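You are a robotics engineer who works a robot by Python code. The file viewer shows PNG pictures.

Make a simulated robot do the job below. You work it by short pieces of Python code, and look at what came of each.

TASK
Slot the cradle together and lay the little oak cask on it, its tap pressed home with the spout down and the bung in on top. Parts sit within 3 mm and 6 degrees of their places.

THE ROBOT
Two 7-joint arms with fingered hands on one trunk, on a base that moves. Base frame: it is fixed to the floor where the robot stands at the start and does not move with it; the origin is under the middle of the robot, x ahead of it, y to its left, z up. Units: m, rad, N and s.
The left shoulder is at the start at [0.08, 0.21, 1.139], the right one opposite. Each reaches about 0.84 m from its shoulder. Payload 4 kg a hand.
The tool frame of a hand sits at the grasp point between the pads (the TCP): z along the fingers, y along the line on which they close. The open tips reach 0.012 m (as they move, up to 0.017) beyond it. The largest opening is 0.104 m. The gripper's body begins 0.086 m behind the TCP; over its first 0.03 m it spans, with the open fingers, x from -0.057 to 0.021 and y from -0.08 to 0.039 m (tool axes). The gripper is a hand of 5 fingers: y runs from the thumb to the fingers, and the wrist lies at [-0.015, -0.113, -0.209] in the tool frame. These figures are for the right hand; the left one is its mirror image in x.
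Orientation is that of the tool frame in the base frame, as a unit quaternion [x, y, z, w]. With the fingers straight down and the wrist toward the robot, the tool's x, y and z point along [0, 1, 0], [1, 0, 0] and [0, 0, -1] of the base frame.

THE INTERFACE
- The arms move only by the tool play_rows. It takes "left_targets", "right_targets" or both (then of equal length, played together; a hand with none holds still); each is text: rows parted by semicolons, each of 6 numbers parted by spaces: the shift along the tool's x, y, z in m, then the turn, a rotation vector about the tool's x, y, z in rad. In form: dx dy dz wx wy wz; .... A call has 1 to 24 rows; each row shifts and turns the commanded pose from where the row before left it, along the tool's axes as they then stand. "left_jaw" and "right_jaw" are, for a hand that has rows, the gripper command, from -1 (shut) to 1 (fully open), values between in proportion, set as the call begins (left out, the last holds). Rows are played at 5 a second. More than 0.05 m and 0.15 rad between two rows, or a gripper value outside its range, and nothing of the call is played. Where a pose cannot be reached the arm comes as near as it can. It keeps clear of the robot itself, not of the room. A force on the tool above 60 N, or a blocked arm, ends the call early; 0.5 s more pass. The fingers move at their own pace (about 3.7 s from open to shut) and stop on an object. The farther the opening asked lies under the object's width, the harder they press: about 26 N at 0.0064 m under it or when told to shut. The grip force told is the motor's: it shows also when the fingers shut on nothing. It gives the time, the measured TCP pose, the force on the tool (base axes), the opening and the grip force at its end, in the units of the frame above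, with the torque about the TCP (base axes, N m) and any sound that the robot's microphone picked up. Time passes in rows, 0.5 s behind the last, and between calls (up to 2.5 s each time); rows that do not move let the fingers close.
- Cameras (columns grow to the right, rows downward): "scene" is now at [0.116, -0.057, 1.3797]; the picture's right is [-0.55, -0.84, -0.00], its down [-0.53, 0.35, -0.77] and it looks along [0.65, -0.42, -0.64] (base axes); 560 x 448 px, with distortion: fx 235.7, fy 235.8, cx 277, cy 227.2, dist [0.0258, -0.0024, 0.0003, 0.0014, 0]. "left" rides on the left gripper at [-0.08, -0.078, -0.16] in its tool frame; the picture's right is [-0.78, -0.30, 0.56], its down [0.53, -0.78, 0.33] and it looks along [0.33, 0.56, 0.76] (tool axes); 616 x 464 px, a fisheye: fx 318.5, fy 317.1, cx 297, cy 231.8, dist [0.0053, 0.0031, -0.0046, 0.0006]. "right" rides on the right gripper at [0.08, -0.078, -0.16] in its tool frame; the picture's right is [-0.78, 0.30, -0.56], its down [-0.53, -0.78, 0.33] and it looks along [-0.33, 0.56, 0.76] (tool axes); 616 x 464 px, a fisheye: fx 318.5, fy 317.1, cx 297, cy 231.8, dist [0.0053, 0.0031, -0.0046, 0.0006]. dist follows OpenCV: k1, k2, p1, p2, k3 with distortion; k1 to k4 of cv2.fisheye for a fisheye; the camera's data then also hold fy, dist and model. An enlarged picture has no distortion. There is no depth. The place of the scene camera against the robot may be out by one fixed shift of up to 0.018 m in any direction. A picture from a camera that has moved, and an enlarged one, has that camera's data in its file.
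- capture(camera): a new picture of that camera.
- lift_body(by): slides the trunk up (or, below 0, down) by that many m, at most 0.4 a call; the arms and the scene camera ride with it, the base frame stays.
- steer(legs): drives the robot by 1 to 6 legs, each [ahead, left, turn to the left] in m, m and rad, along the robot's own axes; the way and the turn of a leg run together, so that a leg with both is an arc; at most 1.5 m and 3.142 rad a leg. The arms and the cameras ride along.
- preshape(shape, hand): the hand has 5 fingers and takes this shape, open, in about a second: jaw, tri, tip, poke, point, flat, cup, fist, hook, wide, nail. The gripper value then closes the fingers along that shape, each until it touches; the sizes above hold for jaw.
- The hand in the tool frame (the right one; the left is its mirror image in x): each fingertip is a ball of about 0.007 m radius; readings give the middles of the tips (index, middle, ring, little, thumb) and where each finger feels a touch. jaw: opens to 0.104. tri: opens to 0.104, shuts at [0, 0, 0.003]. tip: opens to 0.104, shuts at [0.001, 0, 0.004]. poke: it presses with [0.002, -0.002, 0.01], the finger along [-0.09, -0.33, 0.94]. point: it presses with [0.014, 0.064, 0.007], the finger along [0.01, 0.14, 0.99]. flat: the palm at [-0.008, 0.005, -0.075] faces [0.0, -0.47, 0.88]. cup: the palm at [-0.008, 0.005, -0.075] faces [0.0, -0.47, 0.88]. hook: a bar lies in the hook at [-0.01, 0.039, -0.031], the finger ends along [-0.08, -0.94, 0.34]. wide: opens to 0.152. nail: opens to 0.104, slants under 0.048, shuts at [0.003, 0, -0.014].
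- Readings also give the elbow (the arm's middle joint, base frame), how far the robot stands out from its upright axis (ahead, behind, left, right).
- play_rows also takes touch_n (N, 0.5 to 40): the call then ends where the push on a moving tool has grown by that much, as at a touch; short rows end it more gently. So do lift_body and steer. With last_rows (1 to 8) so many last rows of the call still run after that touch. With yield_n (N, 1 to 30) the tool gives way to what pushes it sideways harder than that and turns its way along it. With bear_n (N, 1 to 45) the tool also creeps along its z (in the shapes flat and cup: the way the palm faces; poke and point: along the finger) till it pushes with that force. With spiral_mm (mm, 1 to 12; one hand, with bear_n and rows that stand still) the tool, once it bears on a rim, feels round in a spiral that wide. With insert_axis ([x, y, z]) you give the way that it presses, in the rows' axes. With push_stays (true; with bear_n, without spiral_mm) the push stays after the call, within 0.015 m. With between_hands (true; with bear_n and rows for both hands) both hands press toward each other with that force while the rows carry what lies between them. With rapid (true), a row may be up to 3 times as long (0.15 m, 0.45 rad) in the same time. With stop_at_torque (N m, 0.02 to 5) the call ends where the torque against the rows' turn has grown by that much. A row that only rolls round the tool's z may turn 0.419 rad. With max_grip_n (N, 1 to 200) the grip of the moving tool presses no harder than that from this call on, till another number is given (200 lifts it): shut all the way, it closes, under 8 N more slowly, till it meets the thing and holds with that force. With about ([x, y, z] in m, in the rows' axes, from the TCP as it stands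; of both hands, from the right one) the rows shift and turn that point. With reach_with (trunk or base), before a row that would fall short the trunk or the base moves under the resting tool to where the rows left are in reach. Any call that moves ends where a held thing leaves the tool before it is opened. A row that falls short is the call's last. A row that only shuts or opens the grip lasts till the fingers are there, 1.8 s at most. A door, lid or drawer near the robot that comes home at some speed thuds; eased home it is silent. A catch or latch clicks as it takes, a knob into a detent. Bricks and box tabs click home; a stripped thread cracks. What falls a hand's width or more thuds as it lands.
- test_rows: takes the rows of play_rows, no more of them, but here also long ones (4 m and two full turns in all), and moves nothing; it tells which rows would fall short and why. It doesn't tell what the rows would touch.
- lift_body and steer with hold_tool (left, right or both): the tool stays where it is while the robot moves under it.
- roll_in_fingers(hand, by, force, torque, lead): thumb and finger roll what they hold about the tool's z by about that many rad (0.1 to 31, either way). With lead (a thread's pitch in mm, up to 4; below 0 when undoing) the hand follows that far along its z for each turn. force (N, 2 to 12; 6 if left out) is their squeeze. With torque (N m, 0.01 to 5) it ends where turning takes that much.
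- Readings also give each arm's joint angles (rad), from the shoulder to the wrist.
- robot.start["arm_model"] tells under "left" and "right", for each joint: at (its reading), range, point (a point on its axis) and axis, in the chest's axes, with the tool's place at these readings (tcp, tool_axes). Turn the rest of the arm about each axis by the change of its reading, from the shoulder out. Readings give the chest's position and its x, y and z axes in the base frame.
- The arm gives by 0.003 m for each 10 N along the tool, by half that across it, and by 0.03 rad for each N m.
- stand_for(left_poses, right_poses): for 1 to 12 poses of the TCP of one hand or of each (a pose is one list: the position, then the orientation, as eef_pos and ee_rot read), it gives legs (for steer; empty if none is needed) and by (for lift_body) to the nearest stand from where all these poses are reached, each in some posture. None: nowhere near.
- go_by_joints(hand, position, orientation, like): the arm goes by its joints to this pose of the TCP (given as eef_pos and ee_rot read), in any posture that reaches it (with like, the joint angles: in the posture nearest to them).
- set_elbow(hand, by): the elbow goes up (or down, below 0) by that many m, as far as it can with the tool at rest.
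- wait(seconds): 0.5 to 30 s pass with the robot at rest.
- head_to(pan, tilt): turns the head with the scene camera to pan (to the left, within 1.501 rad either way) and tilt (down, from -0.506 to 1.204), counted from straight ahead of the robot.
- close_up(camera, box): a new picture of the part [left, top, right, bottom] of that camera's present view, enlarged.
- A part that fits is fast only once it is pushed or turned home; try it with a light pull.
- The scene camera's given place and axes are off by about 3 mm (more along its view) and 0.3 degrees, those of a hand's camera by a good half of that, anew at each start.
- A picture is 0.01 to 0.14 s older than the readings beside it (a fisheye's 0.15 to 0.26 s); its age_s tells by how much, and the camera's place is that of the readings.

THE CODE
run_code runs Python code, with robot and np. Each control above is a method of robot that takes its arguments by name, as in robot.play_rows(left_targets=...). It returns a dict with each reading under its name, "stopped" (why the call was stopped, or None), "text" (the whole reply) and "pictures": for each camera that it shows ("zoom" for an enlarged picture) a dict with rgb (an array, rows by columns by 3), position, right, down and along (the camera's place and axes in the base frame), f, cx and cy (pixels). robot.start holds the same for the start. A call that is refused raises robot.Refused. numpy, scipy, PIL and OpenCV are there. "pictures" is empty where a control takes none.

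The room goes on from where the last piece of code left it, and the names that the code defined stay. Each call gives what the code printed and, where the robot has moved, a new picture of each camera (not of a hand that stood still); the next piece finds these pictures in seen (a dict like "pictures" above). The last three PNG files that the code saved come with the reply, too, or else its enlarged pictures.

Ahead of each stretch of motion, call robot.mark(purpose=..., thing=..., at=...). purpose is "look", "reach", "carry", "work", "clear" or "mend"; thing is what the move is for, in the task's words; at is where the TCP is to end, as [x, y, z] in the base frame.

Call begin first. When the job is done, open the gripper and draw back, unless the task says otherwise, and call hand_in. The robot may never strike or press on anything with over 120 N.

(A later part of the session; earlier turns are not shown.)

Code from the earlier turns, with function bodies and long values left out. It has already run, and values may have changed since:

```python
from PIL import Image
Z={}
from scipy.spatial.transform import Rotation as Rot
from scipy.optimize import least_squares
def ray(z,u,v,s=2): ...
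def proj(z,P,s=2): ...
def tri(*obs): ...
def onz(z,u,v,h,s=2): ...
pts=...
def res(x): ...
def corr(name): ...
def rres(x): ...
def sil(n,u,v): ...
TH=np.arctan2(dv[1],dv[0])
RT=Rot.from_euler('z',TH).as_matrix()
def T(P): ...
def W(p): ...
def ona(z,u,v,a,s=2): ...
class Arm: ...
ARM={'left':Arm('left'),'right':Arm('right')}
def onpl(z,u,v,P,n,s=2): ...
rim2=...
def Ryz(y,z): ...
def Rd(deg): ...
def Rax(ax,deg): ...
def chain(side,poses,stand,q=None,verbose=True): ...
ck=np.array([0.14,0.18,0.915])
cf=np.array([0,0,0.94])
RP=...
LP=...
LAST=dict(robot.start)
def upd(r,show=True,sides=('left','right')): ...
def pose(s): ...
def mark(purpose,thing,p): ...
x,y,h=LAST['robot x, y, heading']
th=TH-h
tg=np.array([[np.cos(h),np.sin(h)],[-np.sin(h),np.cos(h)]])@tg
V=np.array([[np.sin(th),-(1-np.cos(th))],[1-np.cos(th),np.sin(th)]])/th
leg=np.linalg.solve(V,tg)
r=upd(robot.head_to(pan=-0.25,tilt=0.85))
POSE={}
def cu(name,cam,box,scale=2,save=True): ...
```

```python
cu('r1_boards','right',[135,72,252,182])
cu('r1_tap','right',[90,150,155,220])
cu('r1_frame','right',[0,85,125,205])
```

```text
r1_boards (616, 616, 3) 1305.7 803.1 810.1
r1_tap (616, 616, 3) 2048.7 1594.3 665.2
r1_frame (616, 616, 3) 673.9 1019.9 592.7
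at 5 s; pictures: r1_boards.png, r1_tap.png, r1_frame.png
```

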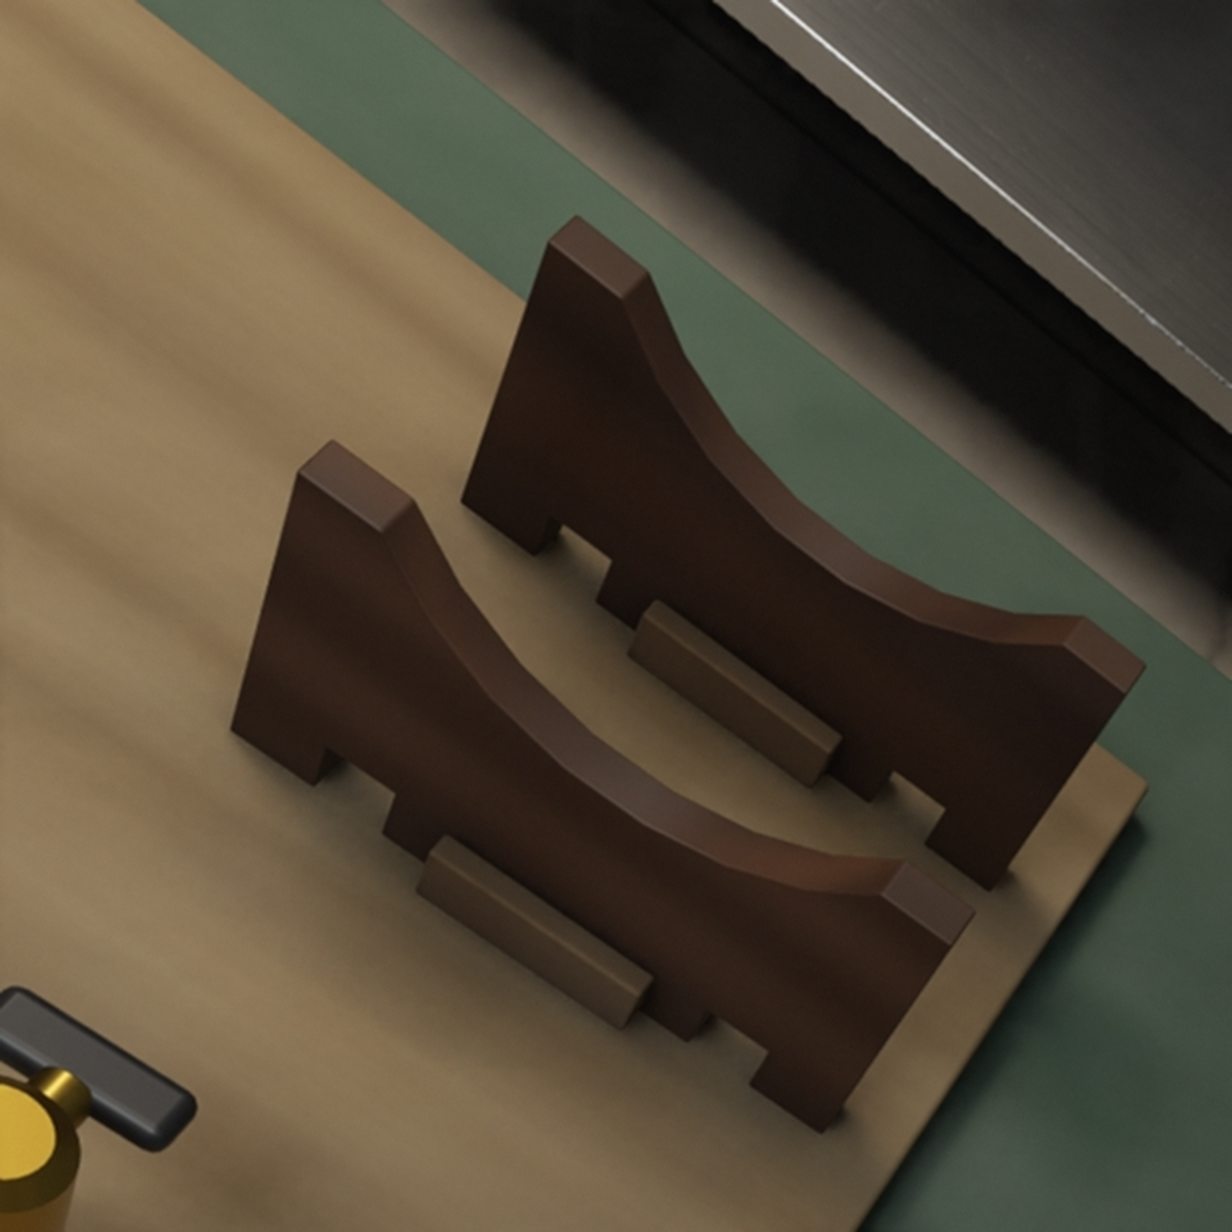

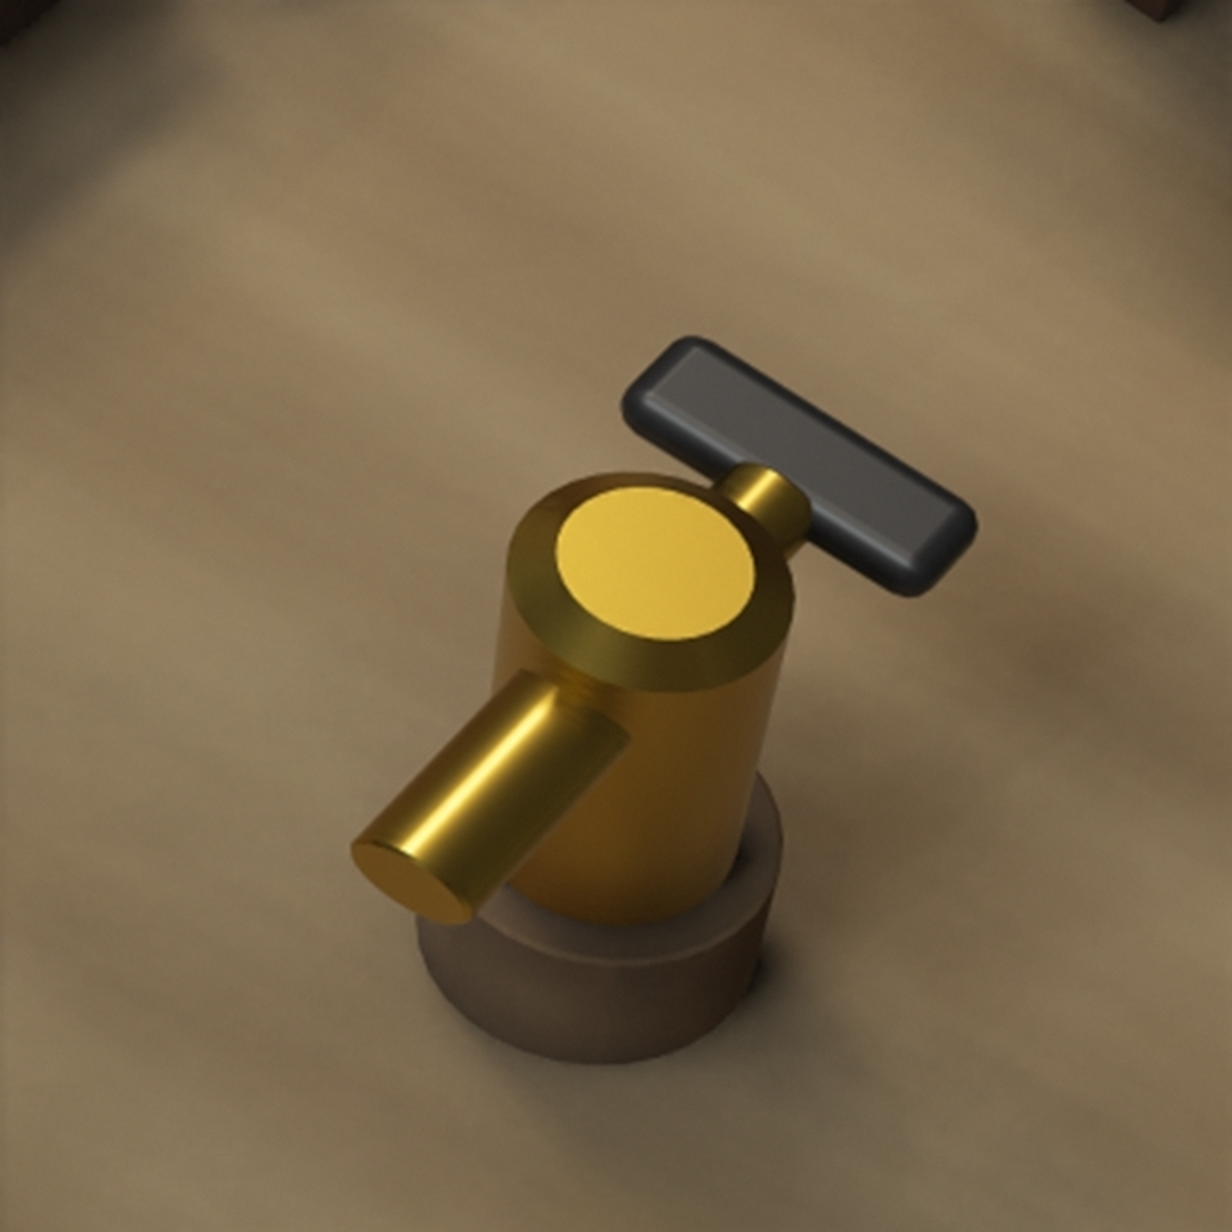

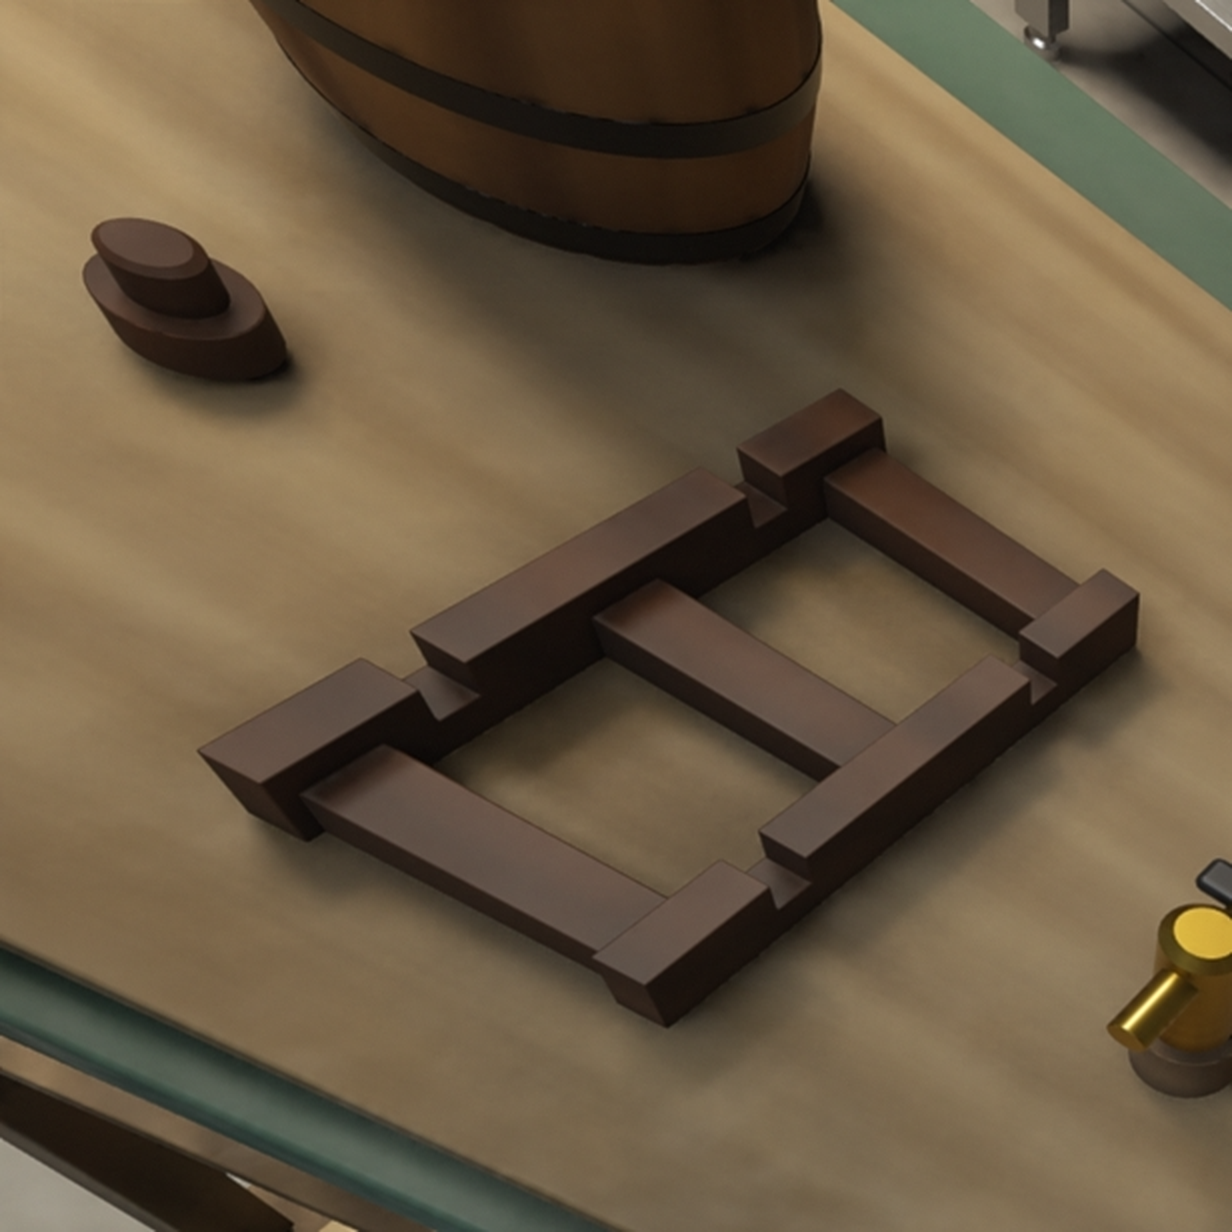

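```python
OBS={k:list(v) for k,v in pts.items()}
def add(name,**kw):
    for k,uv in kw.items(): OBS.setdefault(k,[]).append((name,*uv))
add('l1_frame',nearL_out=(558,1058),nearL_in=(624,1034),nearR_in=(1031,888),nearR_out=(1109,859),farL_out=(23,299),farL_in=(67,274),farR_in=(335,121),farR_out=(385,93))
add('r1_frame',nearL_out=(197,751),nearL_in=(259,783),nearR_in=(592,958),nearR_out=(646,987),farL_out=(840,389),farL_in=(881,416),farR_in=(1103,568),farR_out=(1139,594),bungtop=(146,242))
add('s1_all',nearR_in=(575,806),nearR_out=(612,798),farL_out=(215,414),farL_in=(246,408),farR_in=(418,374),farR_out=(449,368),taptop=(840,473),b1TL=(587,222),b1TR=(904,166),b1BL=(575,349),b1BR=(865,294),b2TL=(524,87),b2TR=(819,38),b2BL=(515,214),b2BR=(787,166),spout=(871,574))
add('r1_boards',b1TL=(298,473),b1TR=(948,945),b1BL=(230,730),b1BR=(822,1134),b2TL=(548,241),b2TR=(1125,694),b2BL=(460,501),b2BR=(990,892),b1TLb=(332,440),b1TRb=(975,912),b2TLb=(577,215),b2TRb=(1146,665))
add('s_boards',b1TL=(372,312),b1TR=(762,262),b1BL=(356,509),b1BR=(724,457),b2TL=(288,187),b2TR=(654,144),b2BL=(275,379))
add('l_frame',b1TL=(1058,407),b1BL=(913,658),b2TL=(897,354),b2BL=(792,590))
add('r_tap',b1TL=(791,316),b1TLb=(813,295),b2TL=(953,160),b2TLb=(972,142),b1BL=(554,493),b2BL=(720,335))
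add('r1_tap',taptop=(656,563),spout=(413,884))
add('s_tap',taptop=(598,191),spout=(699,440))
add('l1_cask',taphole=(471,336))
add('s_head',taphole=(681,351))
def shot(n): return n.split('_')[0]
CAL={'s':np.zeros(6),'r':np.zeros(6),'l':np.zeros(6),'shift':np.zeros(3)};SH={}
def cam(n):
    z=dict(Z[n]);B=np.array([z['right'],z['down'],z['along']]).T;c=CAL[n[0]];e=SH.get(shot(n),np.zeros(6))
    z['position']=z['position']+B@c[:3]+e[:3]
    if n[0]=='s': z['position']=z['position']+(CAL['shift'] if shot(n)=='s' else RT@CAL['shift'])
    B=Rot.from_rotvec(e[3:]).as_matrix()@B@Rot.from_rotvec(c[3:]).as_matrix()
    z['right'],z['down'],z['along']=B.T
    return z
def bundle():
    names=sorted({o[0] for v in OBS.values() for o in v});shots=sorted({shot(n) for n in names})
    def f(x):
        CAL['s'],CAL['r'],CAL['l'],CAL['shift']=x[:6],x[6:12],x[12:18],x[18:21]
        for i,s in enumerate(shots): SH[s]=x[21+6*i:27+6*i]
        cs={n:cam(n) for n in names};out=[]
        for k,o in OBS.items():
            if len(o)<2: continue
            A=np.zeros((3,3));b=np.zeros(3);R=[]
            for n,u,v in o:
                p,d=ray(cs[n],u,v);M=np.eye(3)-np.outer(d,d);A+=M;b+=M@p;R.append((p,M))
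            X=np.linalg.solve(A,b);XT[k]=T(X)
            for p,M in R: out+=list(M@(X-p)/0.0003)
        top=[XT[k][2] for k in list(pts)[:8]]
        out+=list((np.array(top)-np.mean(top))/0.0003)
        sig=np.array([.002]*3+[.004]*3+([.0012]*3+[.0025]*3)*2+[.008]*3+([.0005]*3+[.001]*3)*len(shots))
        return np.r_[out,x/sig]
    s=least_squares(f,np.zeros(21+6*len(shots)),x_scale=0.001,max_nfev=6);f(s.x);print('cost',s.cost,len(s.fun))
    print(CAL);print({k:(v*1000).round(1) for k,v in SH.items()})
XT={};bundle()
for k in XT: print(k,XT[k])
def circ(n,uvs,h):
    P=np.array([T(onz(cam(n),u,v,h))[:2] for u,v in uvs])
    s=least_squares(lambda x:np.linalg.norm(P-x[:2],axis=1)-x[2],[*P.mean(0),.03]);return s.x,np.abs(s.fun).max()
rim3=[(140,314),(225,222),(340,158),(460,132),(570,156),(660,236),(703,345),(702,465),(662,595),(580,710),(460,803),(330,847),(220,832),(120,768),(62,645)]
for h in (1.002,1.004,1.006): print(h,circ('l1_cask',rim3,h),circ('s_head',rim2,h))
print('bunghole',T(tri((cam('s_cask'),371,457),(cam('l_cask'),300,663))[0]))
```

```text
cost 71.97004394280773 371
{'s': array([-0.001 , -0.0003,  0.0006,  0.0016, -0.006 , -0.0027]), 'r': array([ 0.0012,  0.0002, -0.003 ,  0.0029,  0.0001, -0.0021]), 'l': array([ 0.0017, -0.0006,  0.003 , -0.0001, -0.0024,  0.0006]), 'shift': array([ 0.0008, -0.0044,  0.0064])}
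{'l': array([ 0.2,  0. ,  0. ,  0.7, -0.2, -0.5]), 'l1': array([ 0.1, -0.2, -0.5, -0.3,  0.2,  0.6]), 'r': array([ 0.1,  0.1, -0.1,  0. , -0.1,  0.6]), 'r1': array([-0.3, -0. ,  0.6, -0.1, -0.1, -0.1]), 's': array([ 0.2, -0.1,  0.2, -0.6,  0.5,  0.1]), 's1': array([-0.2,  0.2, -0.2,  0.6, -0.7,  0.2])}
nearL_out [-0.1017  0.0509  0.8424]
nearL_in [-0.1014  0.0378  0.8422]
nearR_in [-0.1014 -0.0385  0.8422]
nearR_out [-0.1014 -0.052   0.8423]
farL_out [0.1069 0.0514 0.8422]
farL_in [0.1068 0.038  0.8424]
farR_in [ 0.107  -0.0381  0.8421]
farR_out [ 0.1068 -0.0516  0.8425]
nearL_out_bot [-0.1008  0.0508  0.8129]
nearR_in_bot [-0.1014 -0.0389  0.8135]
taphole [0.1711 0.1543 0.9962]
bungtop [0.0124 0.159  0.8466]
taptop [-0.0272 -0.1597  0.9046]
b1TL [ 0.1279 -0.1173  0.8943]
b1TR [ 0.1259 -0.2599  0.8954]
b1BL [ 0.1267 -0.1178  0.8137]
b1BR [ 0.1264 -0.2604  0.8135]
b2TL [ 0.217  -0.1173  0.8947]
b2TR [ 0.2161 -0.26    0.8947]
b2BL [ 0.2166 -0.1175  0.8134]
b2BR [ 0.2175 -0.2603  0.8117]
spout [-0.0624 -0.16    0.8886]
b1TLb [ 0.1385 -0.1175  0.8945]
b2TLb [ 0.2275 -0.1177  0.8952]
1.002 (array([0.1571, 0.178 , 0.0579]), np.float64(0.0006146797791166878)) (array([0.1572, 0.1788, 0.058 ]), np.float64(0.0005677192364476474))
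1.004 (array([0.1556, 0.1773, 0.0575]), np.float64(0.0006108917407261286)) (array([0.1531, 0.1789, 0.0577]), np.float64(0.0005647632025766458))
1.006 (array([0.1541, 0.1766, 0.0572]), np.float64(0.0006071037022255255)) (array([0.1489, 0.1791, 0.0574]), np.float64(0.0005618071687783846))
bunghole [0.1215 0.2398 0.9069]
at 5 s; pictures: none, as the robot has not moved
```

```python
from scipy.spatial.transform import Slerp
from scipy.interpolate import PchipInterpolator
def path(start,wps,n=None,vmax=0.04,wmax=0.13,ease=True):
    Ps=np.array([start[0]]+[np.array(w[0],float) for w in wps]);Rs=Rot.from_matrix(np.array([start[1]]+[w[1] for w in wps]))
    seg=np.maximum(np.linalg.norm(np.diff(Ps,axis=0),axis=1)/vmax,(Rs[1:]*Rs[:-1].inv()).magnitude()/wmax)+1e-6
    s=np.r_[0,np.cumsum(seg)];fp=PchipInterpolator(s,Ps);fr=Slerp(s,Rs)
    def samp(n):
        w=np.ones(n)
        if ease and n>=4: w[0]=0.5;w[-1]=0.4
        t=np.clip(np.r_[0,np.cumsum(w)]/w.sum()*s[-1],0,s[-1])
        return list(zip(fp(t),fr(t).as_matrix()))
    if n is not None: return samp(n)
    n=max(1,int(np.ceil(s[-1]+(1 if ease and s[-1]>3 else 0))))
    while True:
        L=samp(n);r=rows(L)
        if np.linalg.norm(r[:,:3],axis=1).max()<0.049 and np.linalg.norm(r[:,3:],axis=1).max()<0.148: return L
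        n+=1
def rows(L):
    return np.array([np.r_[R0.T@(p1-p0),Rot.from_matrix(R0.T@R1).as_rotvec()] for (p0,R0),(p1,R1) in zip(L[:-1],L[1:])])
def txt(r): return '; '.join(' '.join(f'{v:.6f}' for v in row) for row in r)
def move(left=None,right=None,vmax=0.04,wmax=0.13,test=False,hold=0,ease=True,**kw):
    ws={s:w for s,w in(('left',left),('right',right)) if w is not None}
    n=max(len(path(pose(s),w,None,vmax,wmax,ease))-1 for s,w in ws.items())
    RR={s:np.r_[rows(path(pose(s),w,n,vmax,wmax,ease)),np.zeros((hold,6))] for s,w in ws.items()}
    if test:
        m=min(n,24);r=robot.test_rows(**{s+'_targets':txt(rows(path(pose(s),w,m,vmax,wmax,ease))) for s,w in ws.items()});print(n,r['text']);return r
    n+=hold;k=int(np.ceil(n/24));cuts=np.linspace(0,n,k+1).round().astype(int)
    for i,j in zip(cuts[:-1],cuts[1:]):
        r=upd(robot.play_rows(**{s+'_targets':txt(RR[s][i:j]) for s in ws},**kw),sides=list(ws))
        if r['stopped']: break
    return r
def still(side,n=1,**kw): return upd(robot.play_rows(**{side+'_targets':txt(np.zeros((n,6)))},**kw),sides=[side])
def quat(R): return [float(v) for v in Rot.from_matrix(RT@R).as_quat()]
def stand(): c=T(LAST['chest position']);return (c[0],c[1],0,c[2])
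def extra(r):
    skip=('clock','left_e','right_e','left_c','right_c','left_t','right_t','trunk','robot x','stands','chest','head','left_g','right_g','left_finger_f','right_finger_f')
    print('\n'.join(l for l in r['text'].split('\n') if not l.startswith(skip) or 'touch' in l))
LP=[('pre',[0.157,0.178,1.06],Rd(45)),('turn0',[0.157,0.178,0.99],Rd(45)),('turn1',[0.15,0.18,0.99],Rd(-15)),('turn2',[0.14,0.18,0.99],Rd(-75)),('up',[0.14,0.18,1.05],Rd(-75)),('via',[0.12,0.33,1.04],Rax([1,0,0],-30)@Rd(-10)),('precask',ck+[0,0.12,0],Ryz([0,0,-1],[0,-1,0])),('cask',ck+[0,0.08,0],Ryz([0,0,-1],[0,-1,0])),('mid',[0.06,0.17,1.0],Ryz([1,0,-1],[0,-1,0])),('caskf',cf+[0,0.08,0],Ryz([1,0,0],[0,-1,0]))]
chain('left',LP,stand(),q=np.array([0.8,0.9,-1,1.1,0.6,-1.1,0.1]))
chain('left',LP,stand(),q=np.array(LAST['left_joint angles']))
RP2=[('tapin',[0.11,0.18,1.035],Rd(90)),('via',[0.1,0.05,1.08],Rax([1,0,0],30)@Rd(10)),('precask',ck+[0,-0.12,0],Ryz([0,0,-1],[0,1,0])),('cask',ck+[0,-0.08,0],Ryz([0,0,-1],[0,1,0])),('mid',[0.06,0.01,1.0],Ryz([1,0,-1],[0,1,0])),('caskf',cf+[0,-0.08,0],Ryz([1,0,0],[0,1,0]))]
chain('right',RP2,stand(),q=np.array([-0.05,1.44,-0.74,0.56,1.35,-1.55,-1.06]));
```

```text
l pre        err   0.0 margin 0.21 j6 [-0.21  1.42 -0.83  0.71  0.21 -1.8   1.33] elbow [-0.13  0.31  1.16]
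l turn0      err   0.0 margin 0.29 j6 [-0.23  1.25 -0.72  0.72  0.05 -1.71  1.35] elbow [-0.15  0.3   1.11]
l turn1      err   0.0 margin 0.63 j6 [ 0.09  1.08 -0.72  1.13  0.47 -1.38  0.33] elbow [-0.17  0.39  1.06]
l turn2      err   0.0 margin 0.57 j6 [ 0.11  1.27 -0.7   0.69  1.21 -1.43 -0.96] elbow [-0.14  0.4   1.11]
l up         err   0.0 margin 0.49 j6 [ 0.11  1.38 -0.7   0.68  1.26 -1.51 -0.9 ] elbow [-0.13  0.4   1.15]
l via        err   0.0 margin 0.70 j6 [ 0.67  1.   -0.71  1.33  1.1  -1.31  0.21] elbow [-0.24  0.51  1.04]
l precask    err  15.4 margin 0.00 j4 [ 0.28  1.25 -0.5   0.03  1.38 -1.59  1.15] elbow [-0.16  0.44  1.11]
l cask       err   0.0 margin 0.20 j4 [ 0.25  1.13 -0.35  0.23  1.23 -1.57  1.3 ] elbow [-0.17  0.43  1.07]
l mid        err   0.0 margin 0.79 j6 [ 0.43  0.52 -0.52  1.46  1.17 -1.22  1.28] elbow [-0.3   0.42  0.95]
l caskf      err   0.0 margin 1.15 j4 [ 0.25  0.13 -0.52  1.41  1.69 -0.67 -0.07] elbow [-0.4   0.37  0.92]
l pre        err   0.0 margin 0.47 j6 [-0.7   1.4   0.74  0.71 -1.32 -1.54  0.91] elbow [-0.21  0.15  1.15]
l turn0      err   0.0 margin 0.56 j6 [-0.71  1.26  0.74  0.72 -1.27 -1.45  0.98] elbow [-0.22  0.16  1.11]
l turn1      err   0.0 margin 0.68 j6 [-0.7   1.15  0.9   1.13 -0.61 -1.32 -0.4 ] elbow [-0.23  0.17  1.08]
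l turn2      err   0.0 margin 0.34 j6 [-0.35  1.29  0.8   0.69 -0.14 -1.66 -1.34] elbow [-0.16  0.24  1.12]
l up         err   0.0 margin 0.26 j6 [-0.31  1.37  0.65  0.68 -0.03 -1.75 -1.24] elbow [-0.15  0.25  1.14]
l via        err   0.0 margin 0.26 j6 [-0.23  1.06  0.86  1.33  0.05 -1.74 -0.43] elbow [-0.18  0.28  1.06]
l precask    err  17.3 margin 0.00 j4 [ 0.28  1.25  1.09  0.03 -0.22 -1.59  1.15] elbow [-0.15  0.41  1.11]
l cask       err   0.0 margin 0.20 j4 [ 0.11  1.17  0.97  0.23 -0.04 -1.65  1.18] elbow [-0.15  0.37  1.09]
l mid        err   0.0 margin 0.39 j6 [-0.51  0.62  0.87  1.46  0.64 -1.62  0.97] elbow [-0.29  0.26  0.97]
l caskf      err   0.0 margin 1.11 j1 [-0.76  0.14  0.64  1.41  1.53 -0.8  -0.07] elbow [-0.41  0.33  0.92]
r tapin      err   0.0 margin 0.47 j6 [-0.06  1.39 -0.7   0.57  1.3  -1.54 -1.08] elbow [-0.13 -0.06  1.15]
r via        err   0.0 margin 0.67 j6 [ 0.53  1.05 -0.76  1.49  0.99 -1.33  0.52] elbow [-0.21 -0.21  1.06]
r precask    err   0.0 margin 0.29 j4 [ 0.24  1.1  -0.55  0.32  1.42 -1.51  1.38] elbow [-0.17 -0.14  1.07]
r cask       err   0.0 margin 0.35 j4 [ 0.16  1.06 -0.43  0.38  1.31 -1.48  1.44] elbow [-0.17 -0.12  1.06]
r mid        err   0.0 margin 0.61 j6 [ 0.67  0.59 -0.52  1.37  1.33 -1.4   1.11] elbow [-0.31 -0.17  0.96]
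r caskf      err   0.0 margin 0.53 j6 [ 0.83  0.34 -0.3   1.15  1.68 -1.48 -0.09] elbow [-0.37 -0.13  0.93]
at 5 s; pictures: none, as the robot has not moved
```

```python
q0=np.array(LAST['left_joint angles']);q1=np.array([-0.21,1.42,-0.7,0.71,0.1,-1.8,1.3])
c=np.array(stand())[[0,1,3]]
zs=np.array([ARM['left'].fk(q0+(q1-q0)*t)[0]+c for t in np.linspace(0,1,8)]);print(zs.round(3).T)
assert zs[:,2].min()>1.04
CK=np.array([0.157,0.178,1.002])
Rg=Rd(45);off=np.array([0.004,0,0])
pg=CK-Rg@off
mark('reach','the cask',pg+[0,0,0.05])
r=upd(robot.preshape(shape='wide',hand='left'),False)
r=upd(robot.go_by_joints(hand='left',position=[float(v) for v in W(pg+[0,0,0.05])],orientation=quat(Rg),like=[float(v) for v in q1]));extra(r)
```

```text
[[-0.011  0.017  0.041  0.066  0.091  0.117  0.143  0.166]
 [ 0.143  0.119  0.099  0.089  0.09   0.105  0.138  0.187]
 [ 1.172  1.191  1.197  1.191  1.172  1.145  1.112  1.078]]
t 9.1 stopped: None
  left p [0.1586 0.1753 1.0521] y [ 0.709  0.705 -0.002] z [-0.    -0.002 -1.   ] F [ 1.2 -0.   0.3] Tq [ 0.01 -0.04 -0.01] w 0.1519 gf 0.0
  right p [-0.1602 -0.3423  1.1698] y [ 1.     0.002 -0.003] z [-0.003 -0.    -1.   ] F [-0.6  0.1 -0.2] Tq [ 0.04  0.   -0.02] w 0.1038 gf 0.1
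left_shape: wide
left_fingertips: [[-0.0057, 0.0821, -0.0147], [0.0101, 0.0831, -0.0135], [0.028, 0.0829, -0.0167], [0.0449, 0.075, -0.0344], [0.0007, -0.0846, -0.0149]]
left_joint angles: [-0.244, 1.375, -0.682, 0.709, 0.061, -1.796, 1.281]
right_shape: jaw
right_fingertips: [[0.0057, 0.0579, 0.003], [-0.0114, 0.0592, 0.0041], [-0.0281, 0.0586, -0.0004], [-0.043, 0.057, -0.0193], [-0.0001, -0.0588, 0.0023]]
right_joint angles: [1.503, 1.269, -0.473, 1.723, 1.332, -2.016, -0.096]
at 9 s; pictures: scene, left
```

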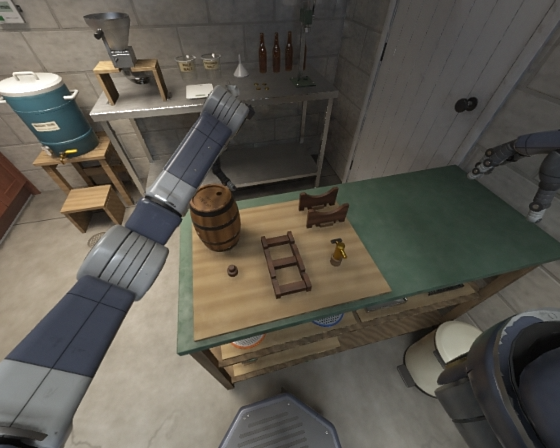

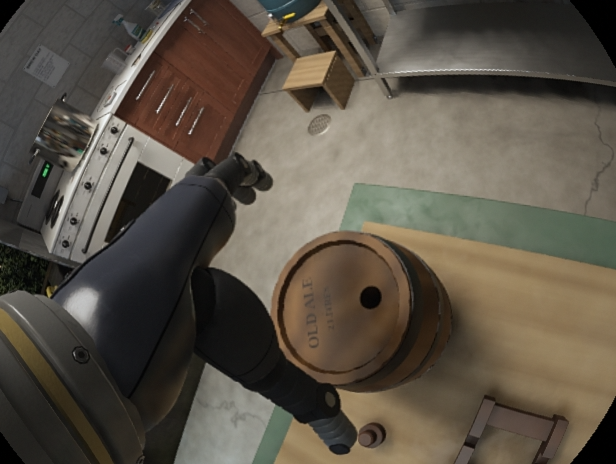

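```python
def keep(name,camname):
    Z[name]=seen[camname];POSE[name]={s:pose(s) for s in('left','right')}
keep('l2_0','left')
p,R=pose('left')
def toolx(n,u,v,x,side,s=1):
    p,R=POSE[n][side];o,d=ray(cam(n),u,v,s);o=(T(o)-p)@R;d=d@RT@R;return o+d*(x-o[0])/d[0]
print('joint',toolx('l2_0',329,399,-0.009,'left'),'tip',toolx('l2_0',339,437,0,'left'),'mid',toolx('l2_0',270,368,0,'left'),toolx('l2_0',225,305,0,'left'))
print('hole',T(onz(cam('l2_0'),371,297,0.9945,1)))
cu('l2_cask','left',[255,215,465,460]);cu('l2_f','left',[170,135,290,235])
```

```text
joint [-0.009  -0.0655 -0.0253] tip [ 0.     -0.085  -0.0126] mid [ 0.     -0.046  -0.0489] [ 0.     -0.0186 -0.0673]
hole [0.1727 0.1566 0.9945]
l2_cask (616, 616, 3) 586.0 141.8 34.1
l2_f (616, 616, 3) 1490.6 648.5 548.3
at 9 s; pictures: l2_cask.png, l2_f.png
```

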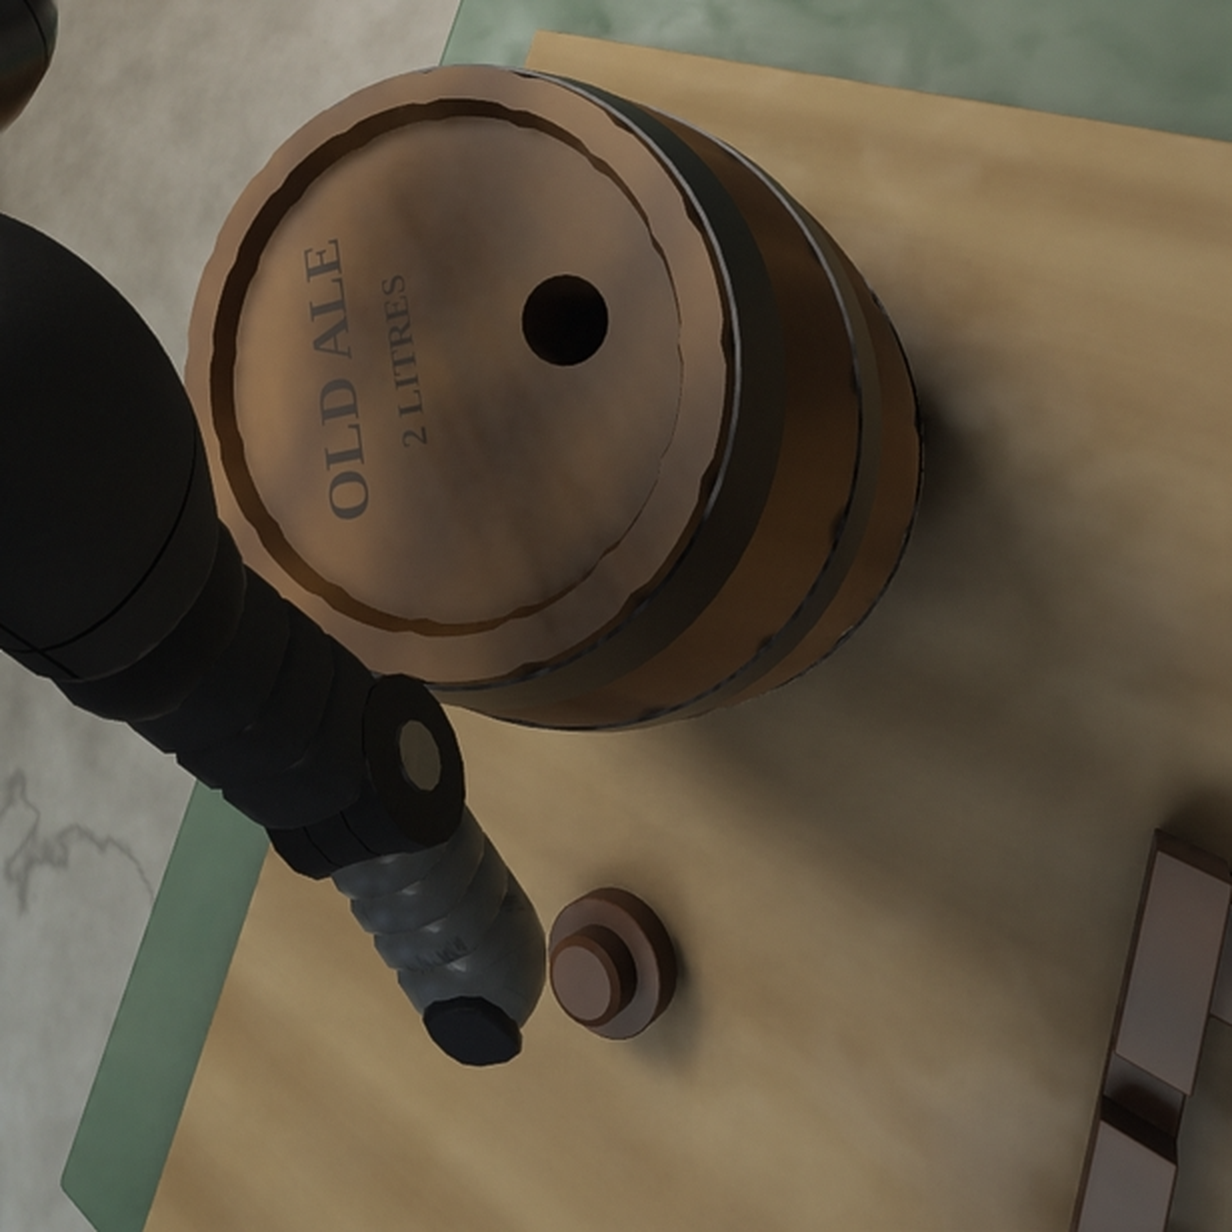

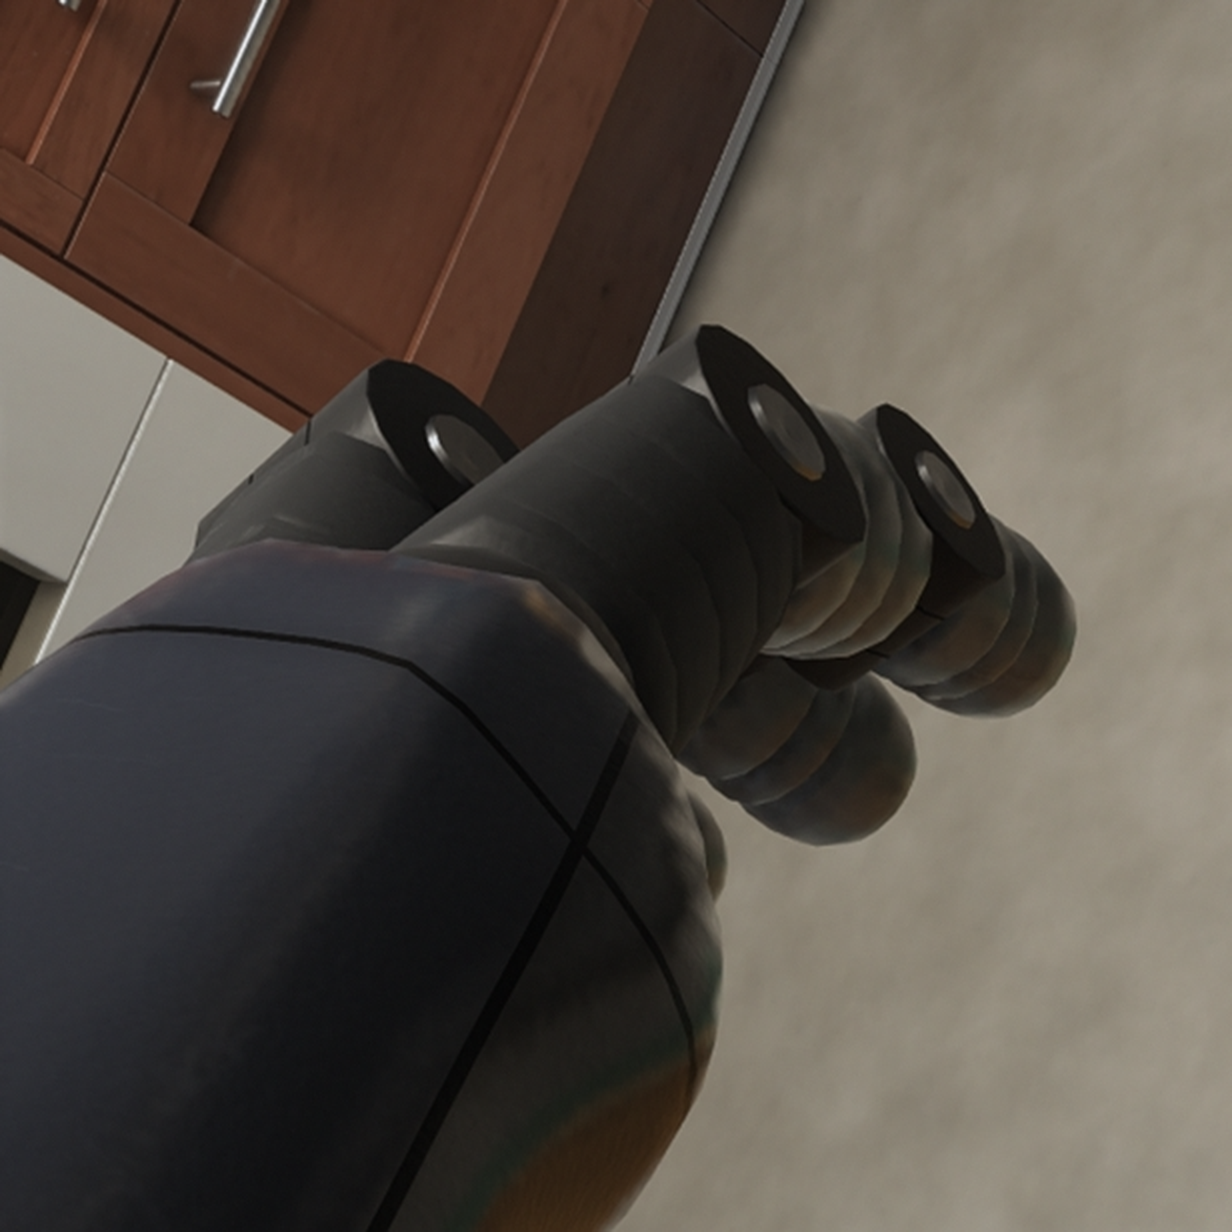

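```python
add('l2_cask',taphole=(565,320),bungtop=(581,979),farL_out=(1157,851))
CK=np.array([0.1575,0.179,1.002])
off=np.array([0.004,0.002,0]);pg=CK-Rg@off;pg[2]=0.989
mark('reach','the cask',pg)
r=move(left=[(pg,Rg)],vmax=0.018)
r=still('left',left_jaw=-1,max_grip_n=18);extra(r)
```

```text
t 10.5 stopped: None
  left p [0.1593 0.1744 0.9882] y [ 0.704  0.71  -0.004] z [-0.004 -0.001 -1.   ] F [0.3 0.3 0.1] Tq [ 0.01  0.01 -0.02] w 0.1519 gf 0.1
t 12.9 stopped: None
  left p [0.1596 0.1745 0.9887] y [0.705 0.709 0.002] z [-0.001  0.004 -1.   ] F [-1.2  0.7  1.5] Tq [ 0.13 -0.11 -0.04] w 0.1201 gf 17.8
left_mean force: [0.8, 0.73, 0.63]
left_shape: wide
left_fingertips: [[-0.0056, 0.0671, -0.0036], [0.0118, 0.069, -0.0022], [0.0278, 0.0651, -0.0032], [0.043, 0.0583, -0.0203], [0.0002, -0.0627, -0.0011]]
left_touch: [[-0.0049, 0.0627, -0.0032], [0.0103, 0.0636, -0.0009], [0.0271, 0.061, -0.0022], -, [-0.0002, -0.0579, 0.0006]]
left_joint angles: [-0.246, 1.26, -0.695, 0.703, 0.024, -1.707, 1.346]
right_mean force: [-0.24, -0.13, -0.07]
right_shape: jaw
right_fingertips: [[0.0057, 0.0579, 0.003], [-0.0114, 0.0592, 0.0041], [-0.0281, 0.0586, -0.0004], [-0.043, 0.057, -0.0193], [-0.0001, -0.0588, 0.0023]]
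right_joint angles: [1.503, 1.269, -0.475, 1.721, 1.332, -2.016, -0.096]
left joints allow a turn about the tool's z of: [2.269, -0.349]
at 13 s; pictures: scene, left
```

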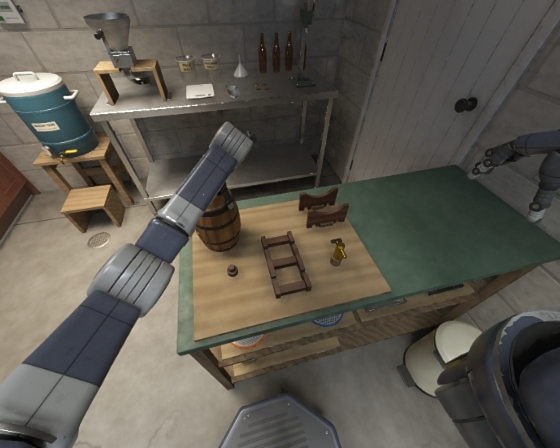

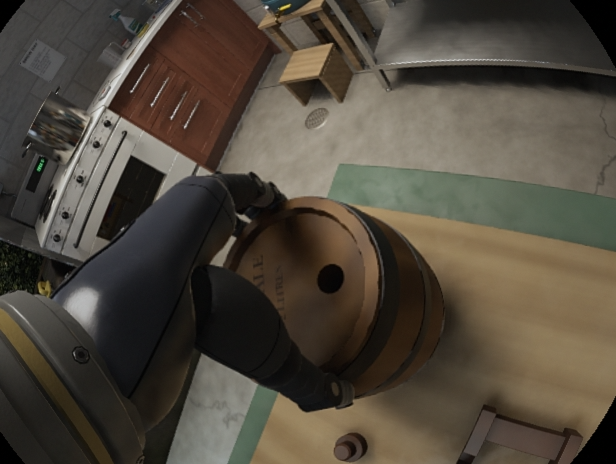

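```python
p,R=pose('left');off=R.T@(np.r_[CK[:2],p[2]]-p);print(off)
CK2=np.array([0.13,0.18,p[2]+0.007])
mark('carry','the cask',CK2-Rd(-75)@off)
r=move(left=[(p+[0,0,0.007],R)],vmax=0.004,hold=2,max_grip_n=24);extra(r)
```

```text
[0.0047 0.0018 0.    ]
t 13.8 stopped: None
  left p [0.1608 0.1747 0.9925] y [ 0.703  0.711 -0.002] z [-0.004  0.001 -1.   ] F [ 0.   0.  -6.9] Tq [-0.09  0.   -0.06] w 0.1179 gf 23.6
left_mean force: [0.29, -0.56, -7.33]
left_shape: wide
left_fingertips: [[-0.0067, 0.0662, -0.0017], [0.0108, 0.0678, -0.0019], [0.0285, 0.0634, -0.0036], [0.043, 0.0583, -0.0203], [-0.0013, -0.0623, 0.0004]]
left_touch: [[-0.006, 0.0631, -0.0029], [0.0112, 0.0638, -0.0011], [0.027, 0.0599, -0.0016], -, [-0.0006, -0.0574, 0.001]]
left_joint angles: [-0.243, 1.265, -0.689, 0.712, 0.028, -1.719, 1.339]
right_mean force: [0.15, -0.04, -0.1]
right_shape: jaw
right_fingertips: [[0.0057, 0.0579, 0.003], [-0.0114, 0.0592, 0.0041], [-0.0281, 0.0586, -0.0004], [-0.043, 0.057, -0.0193], [-0.0001, -0.0588, 0.0023]]
right_joint angles: [1.504, 1.269, -0.473, 1.723, 1.333, -2.016, -0.096]
left joints allow a turn about the tool's z of: [2.269, -0.349]
at 14 s; pictures: scene, left
```

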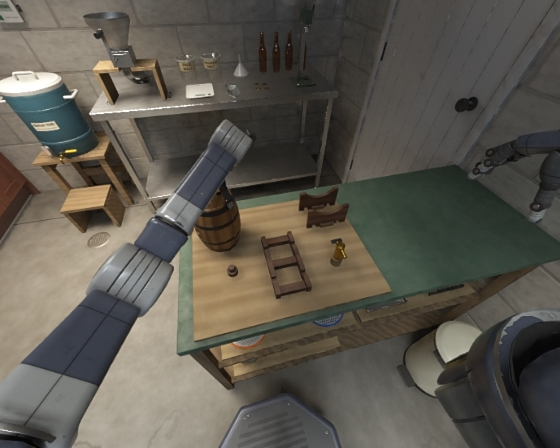

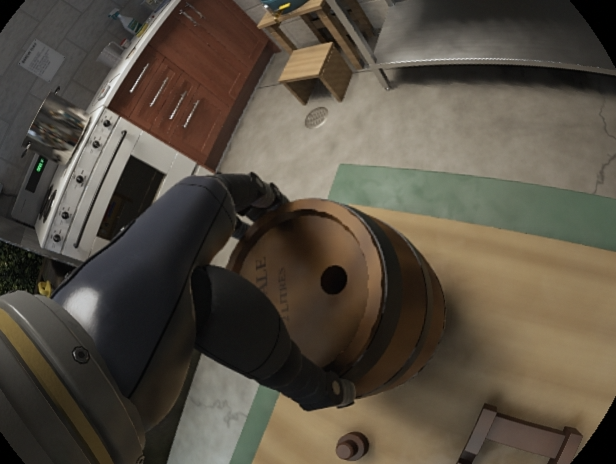

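```python
keep('l3_0','left');print('hole',T(onz(cam('l3_0'),334,280,0.9955,1)))
p,R=pose('left');c0=p+R@off
wps=[]
for t in np.linspace(0,1,7)[1:]:
    Rt=Rax([0,0,1],-120*t)@R;c=c0+(np.r_[CK2[:2],c0[2]]-c0)*t
    wps.append((c-Rt@off,Rt))
rt=move(left=wps,test=True,wmax=0.1)
if 'short' not in rt['text'] or 'no row' in rt['text'].lower():
    r=move(left=wps,wmax=0.1,hold=2);extra(r)
```

```text
hole [0.1739 0.1536 0.9955]
22 every row is in reach
left fingertips at the last pose, as now bent (base frame): [[0.827, -0.399, 0.998], [0.845, -0.401, 0.998], [0.862, -0.398, 0.999], [0.877, -0.393, 1.016], [0.841, -0.27, 0.996]]
t 18.7 stopped: None
  left p [0.1251 0.1802 0.996 ] y [ 0.267 -0.964 -0.   ] z [ 0.01   0.003 -1.   ] F [ 0.5 -0.5 -0.6] Tq [-0.03 -0.02  0.18] w 0.1161 gf 24.0
left_mean force: [0.36, -0.07, -0.94]
left_shape: wide
left_fingertips: [[-0.0063, 0.0675, -0.0018], [0.0108, 0.0678, -0.0019], [0.0273, 0.0646, -0.0021], [0.0428, 0.0572, -0.0204], [0.0004, -0.061, 0.0001]]
left_touch: [[-0.0052, 0.0633, -0.0005], [0.0113, 0.0628, -0.0007], [0.0265, 0.0603, -0.0014], -, [0.0, -0.0555, 0.0014]]
left_joint angles: [0.126, 1.19, -0.607, 0.848, 1.107, -1.494, -0.895]
right_mean force: [0.14, 0.17, 0.07]
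right_shape: jaw
right_fingertips: [[0.0057, 0.0579, 0.003], [-0.0114, 0.0592, 0.0041], [-0.0281, 0.0586, -0.0004], [-0.043, 0.057, -0.0193], [-0.0001, -0.0588, 0.0023]]
right_joint angles: [1.504, 1.264, -0.475, 1.723, 1.33, -2.014, -0.099]
left joints allow a turn about the tool's z of: [0.524, -2.793]
at 19 s; pictures: scene, left
```

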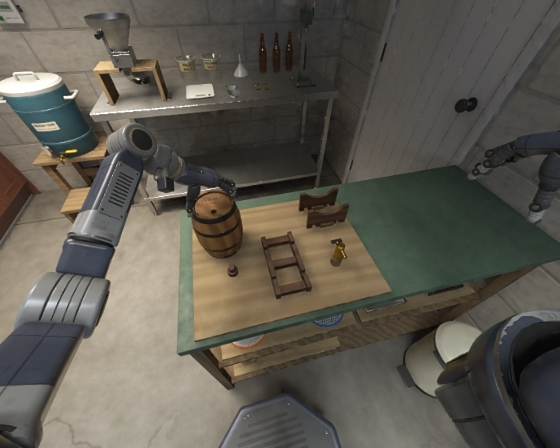

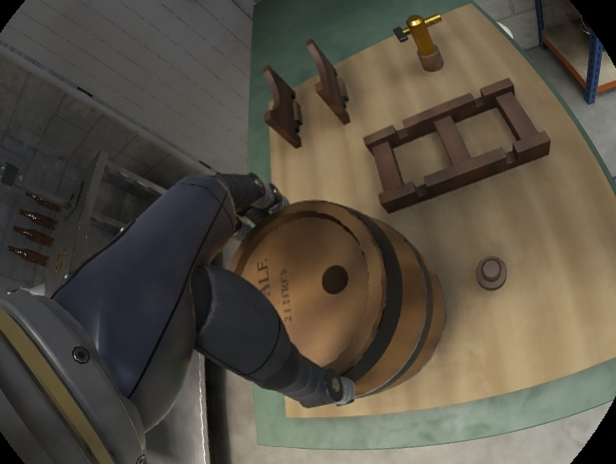

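```python
cu('l4_cask','left',[235,190,400,375]);cu('s4_cask','scene',[188,183,242,226]);cu('l4_frame','left',[355,70,560,300])
```

```text
l4_cask (616, 616, 3) 961.5 236.3 131.7
s4_cask (445, 560, 3) 2444.8 922.1 457.8
l4_frame (616, 616, 3) 587.7 -108.6 447.3
at 19 s; pictures: l4_cask.png, s4_cask.png, l4_frame.png
```

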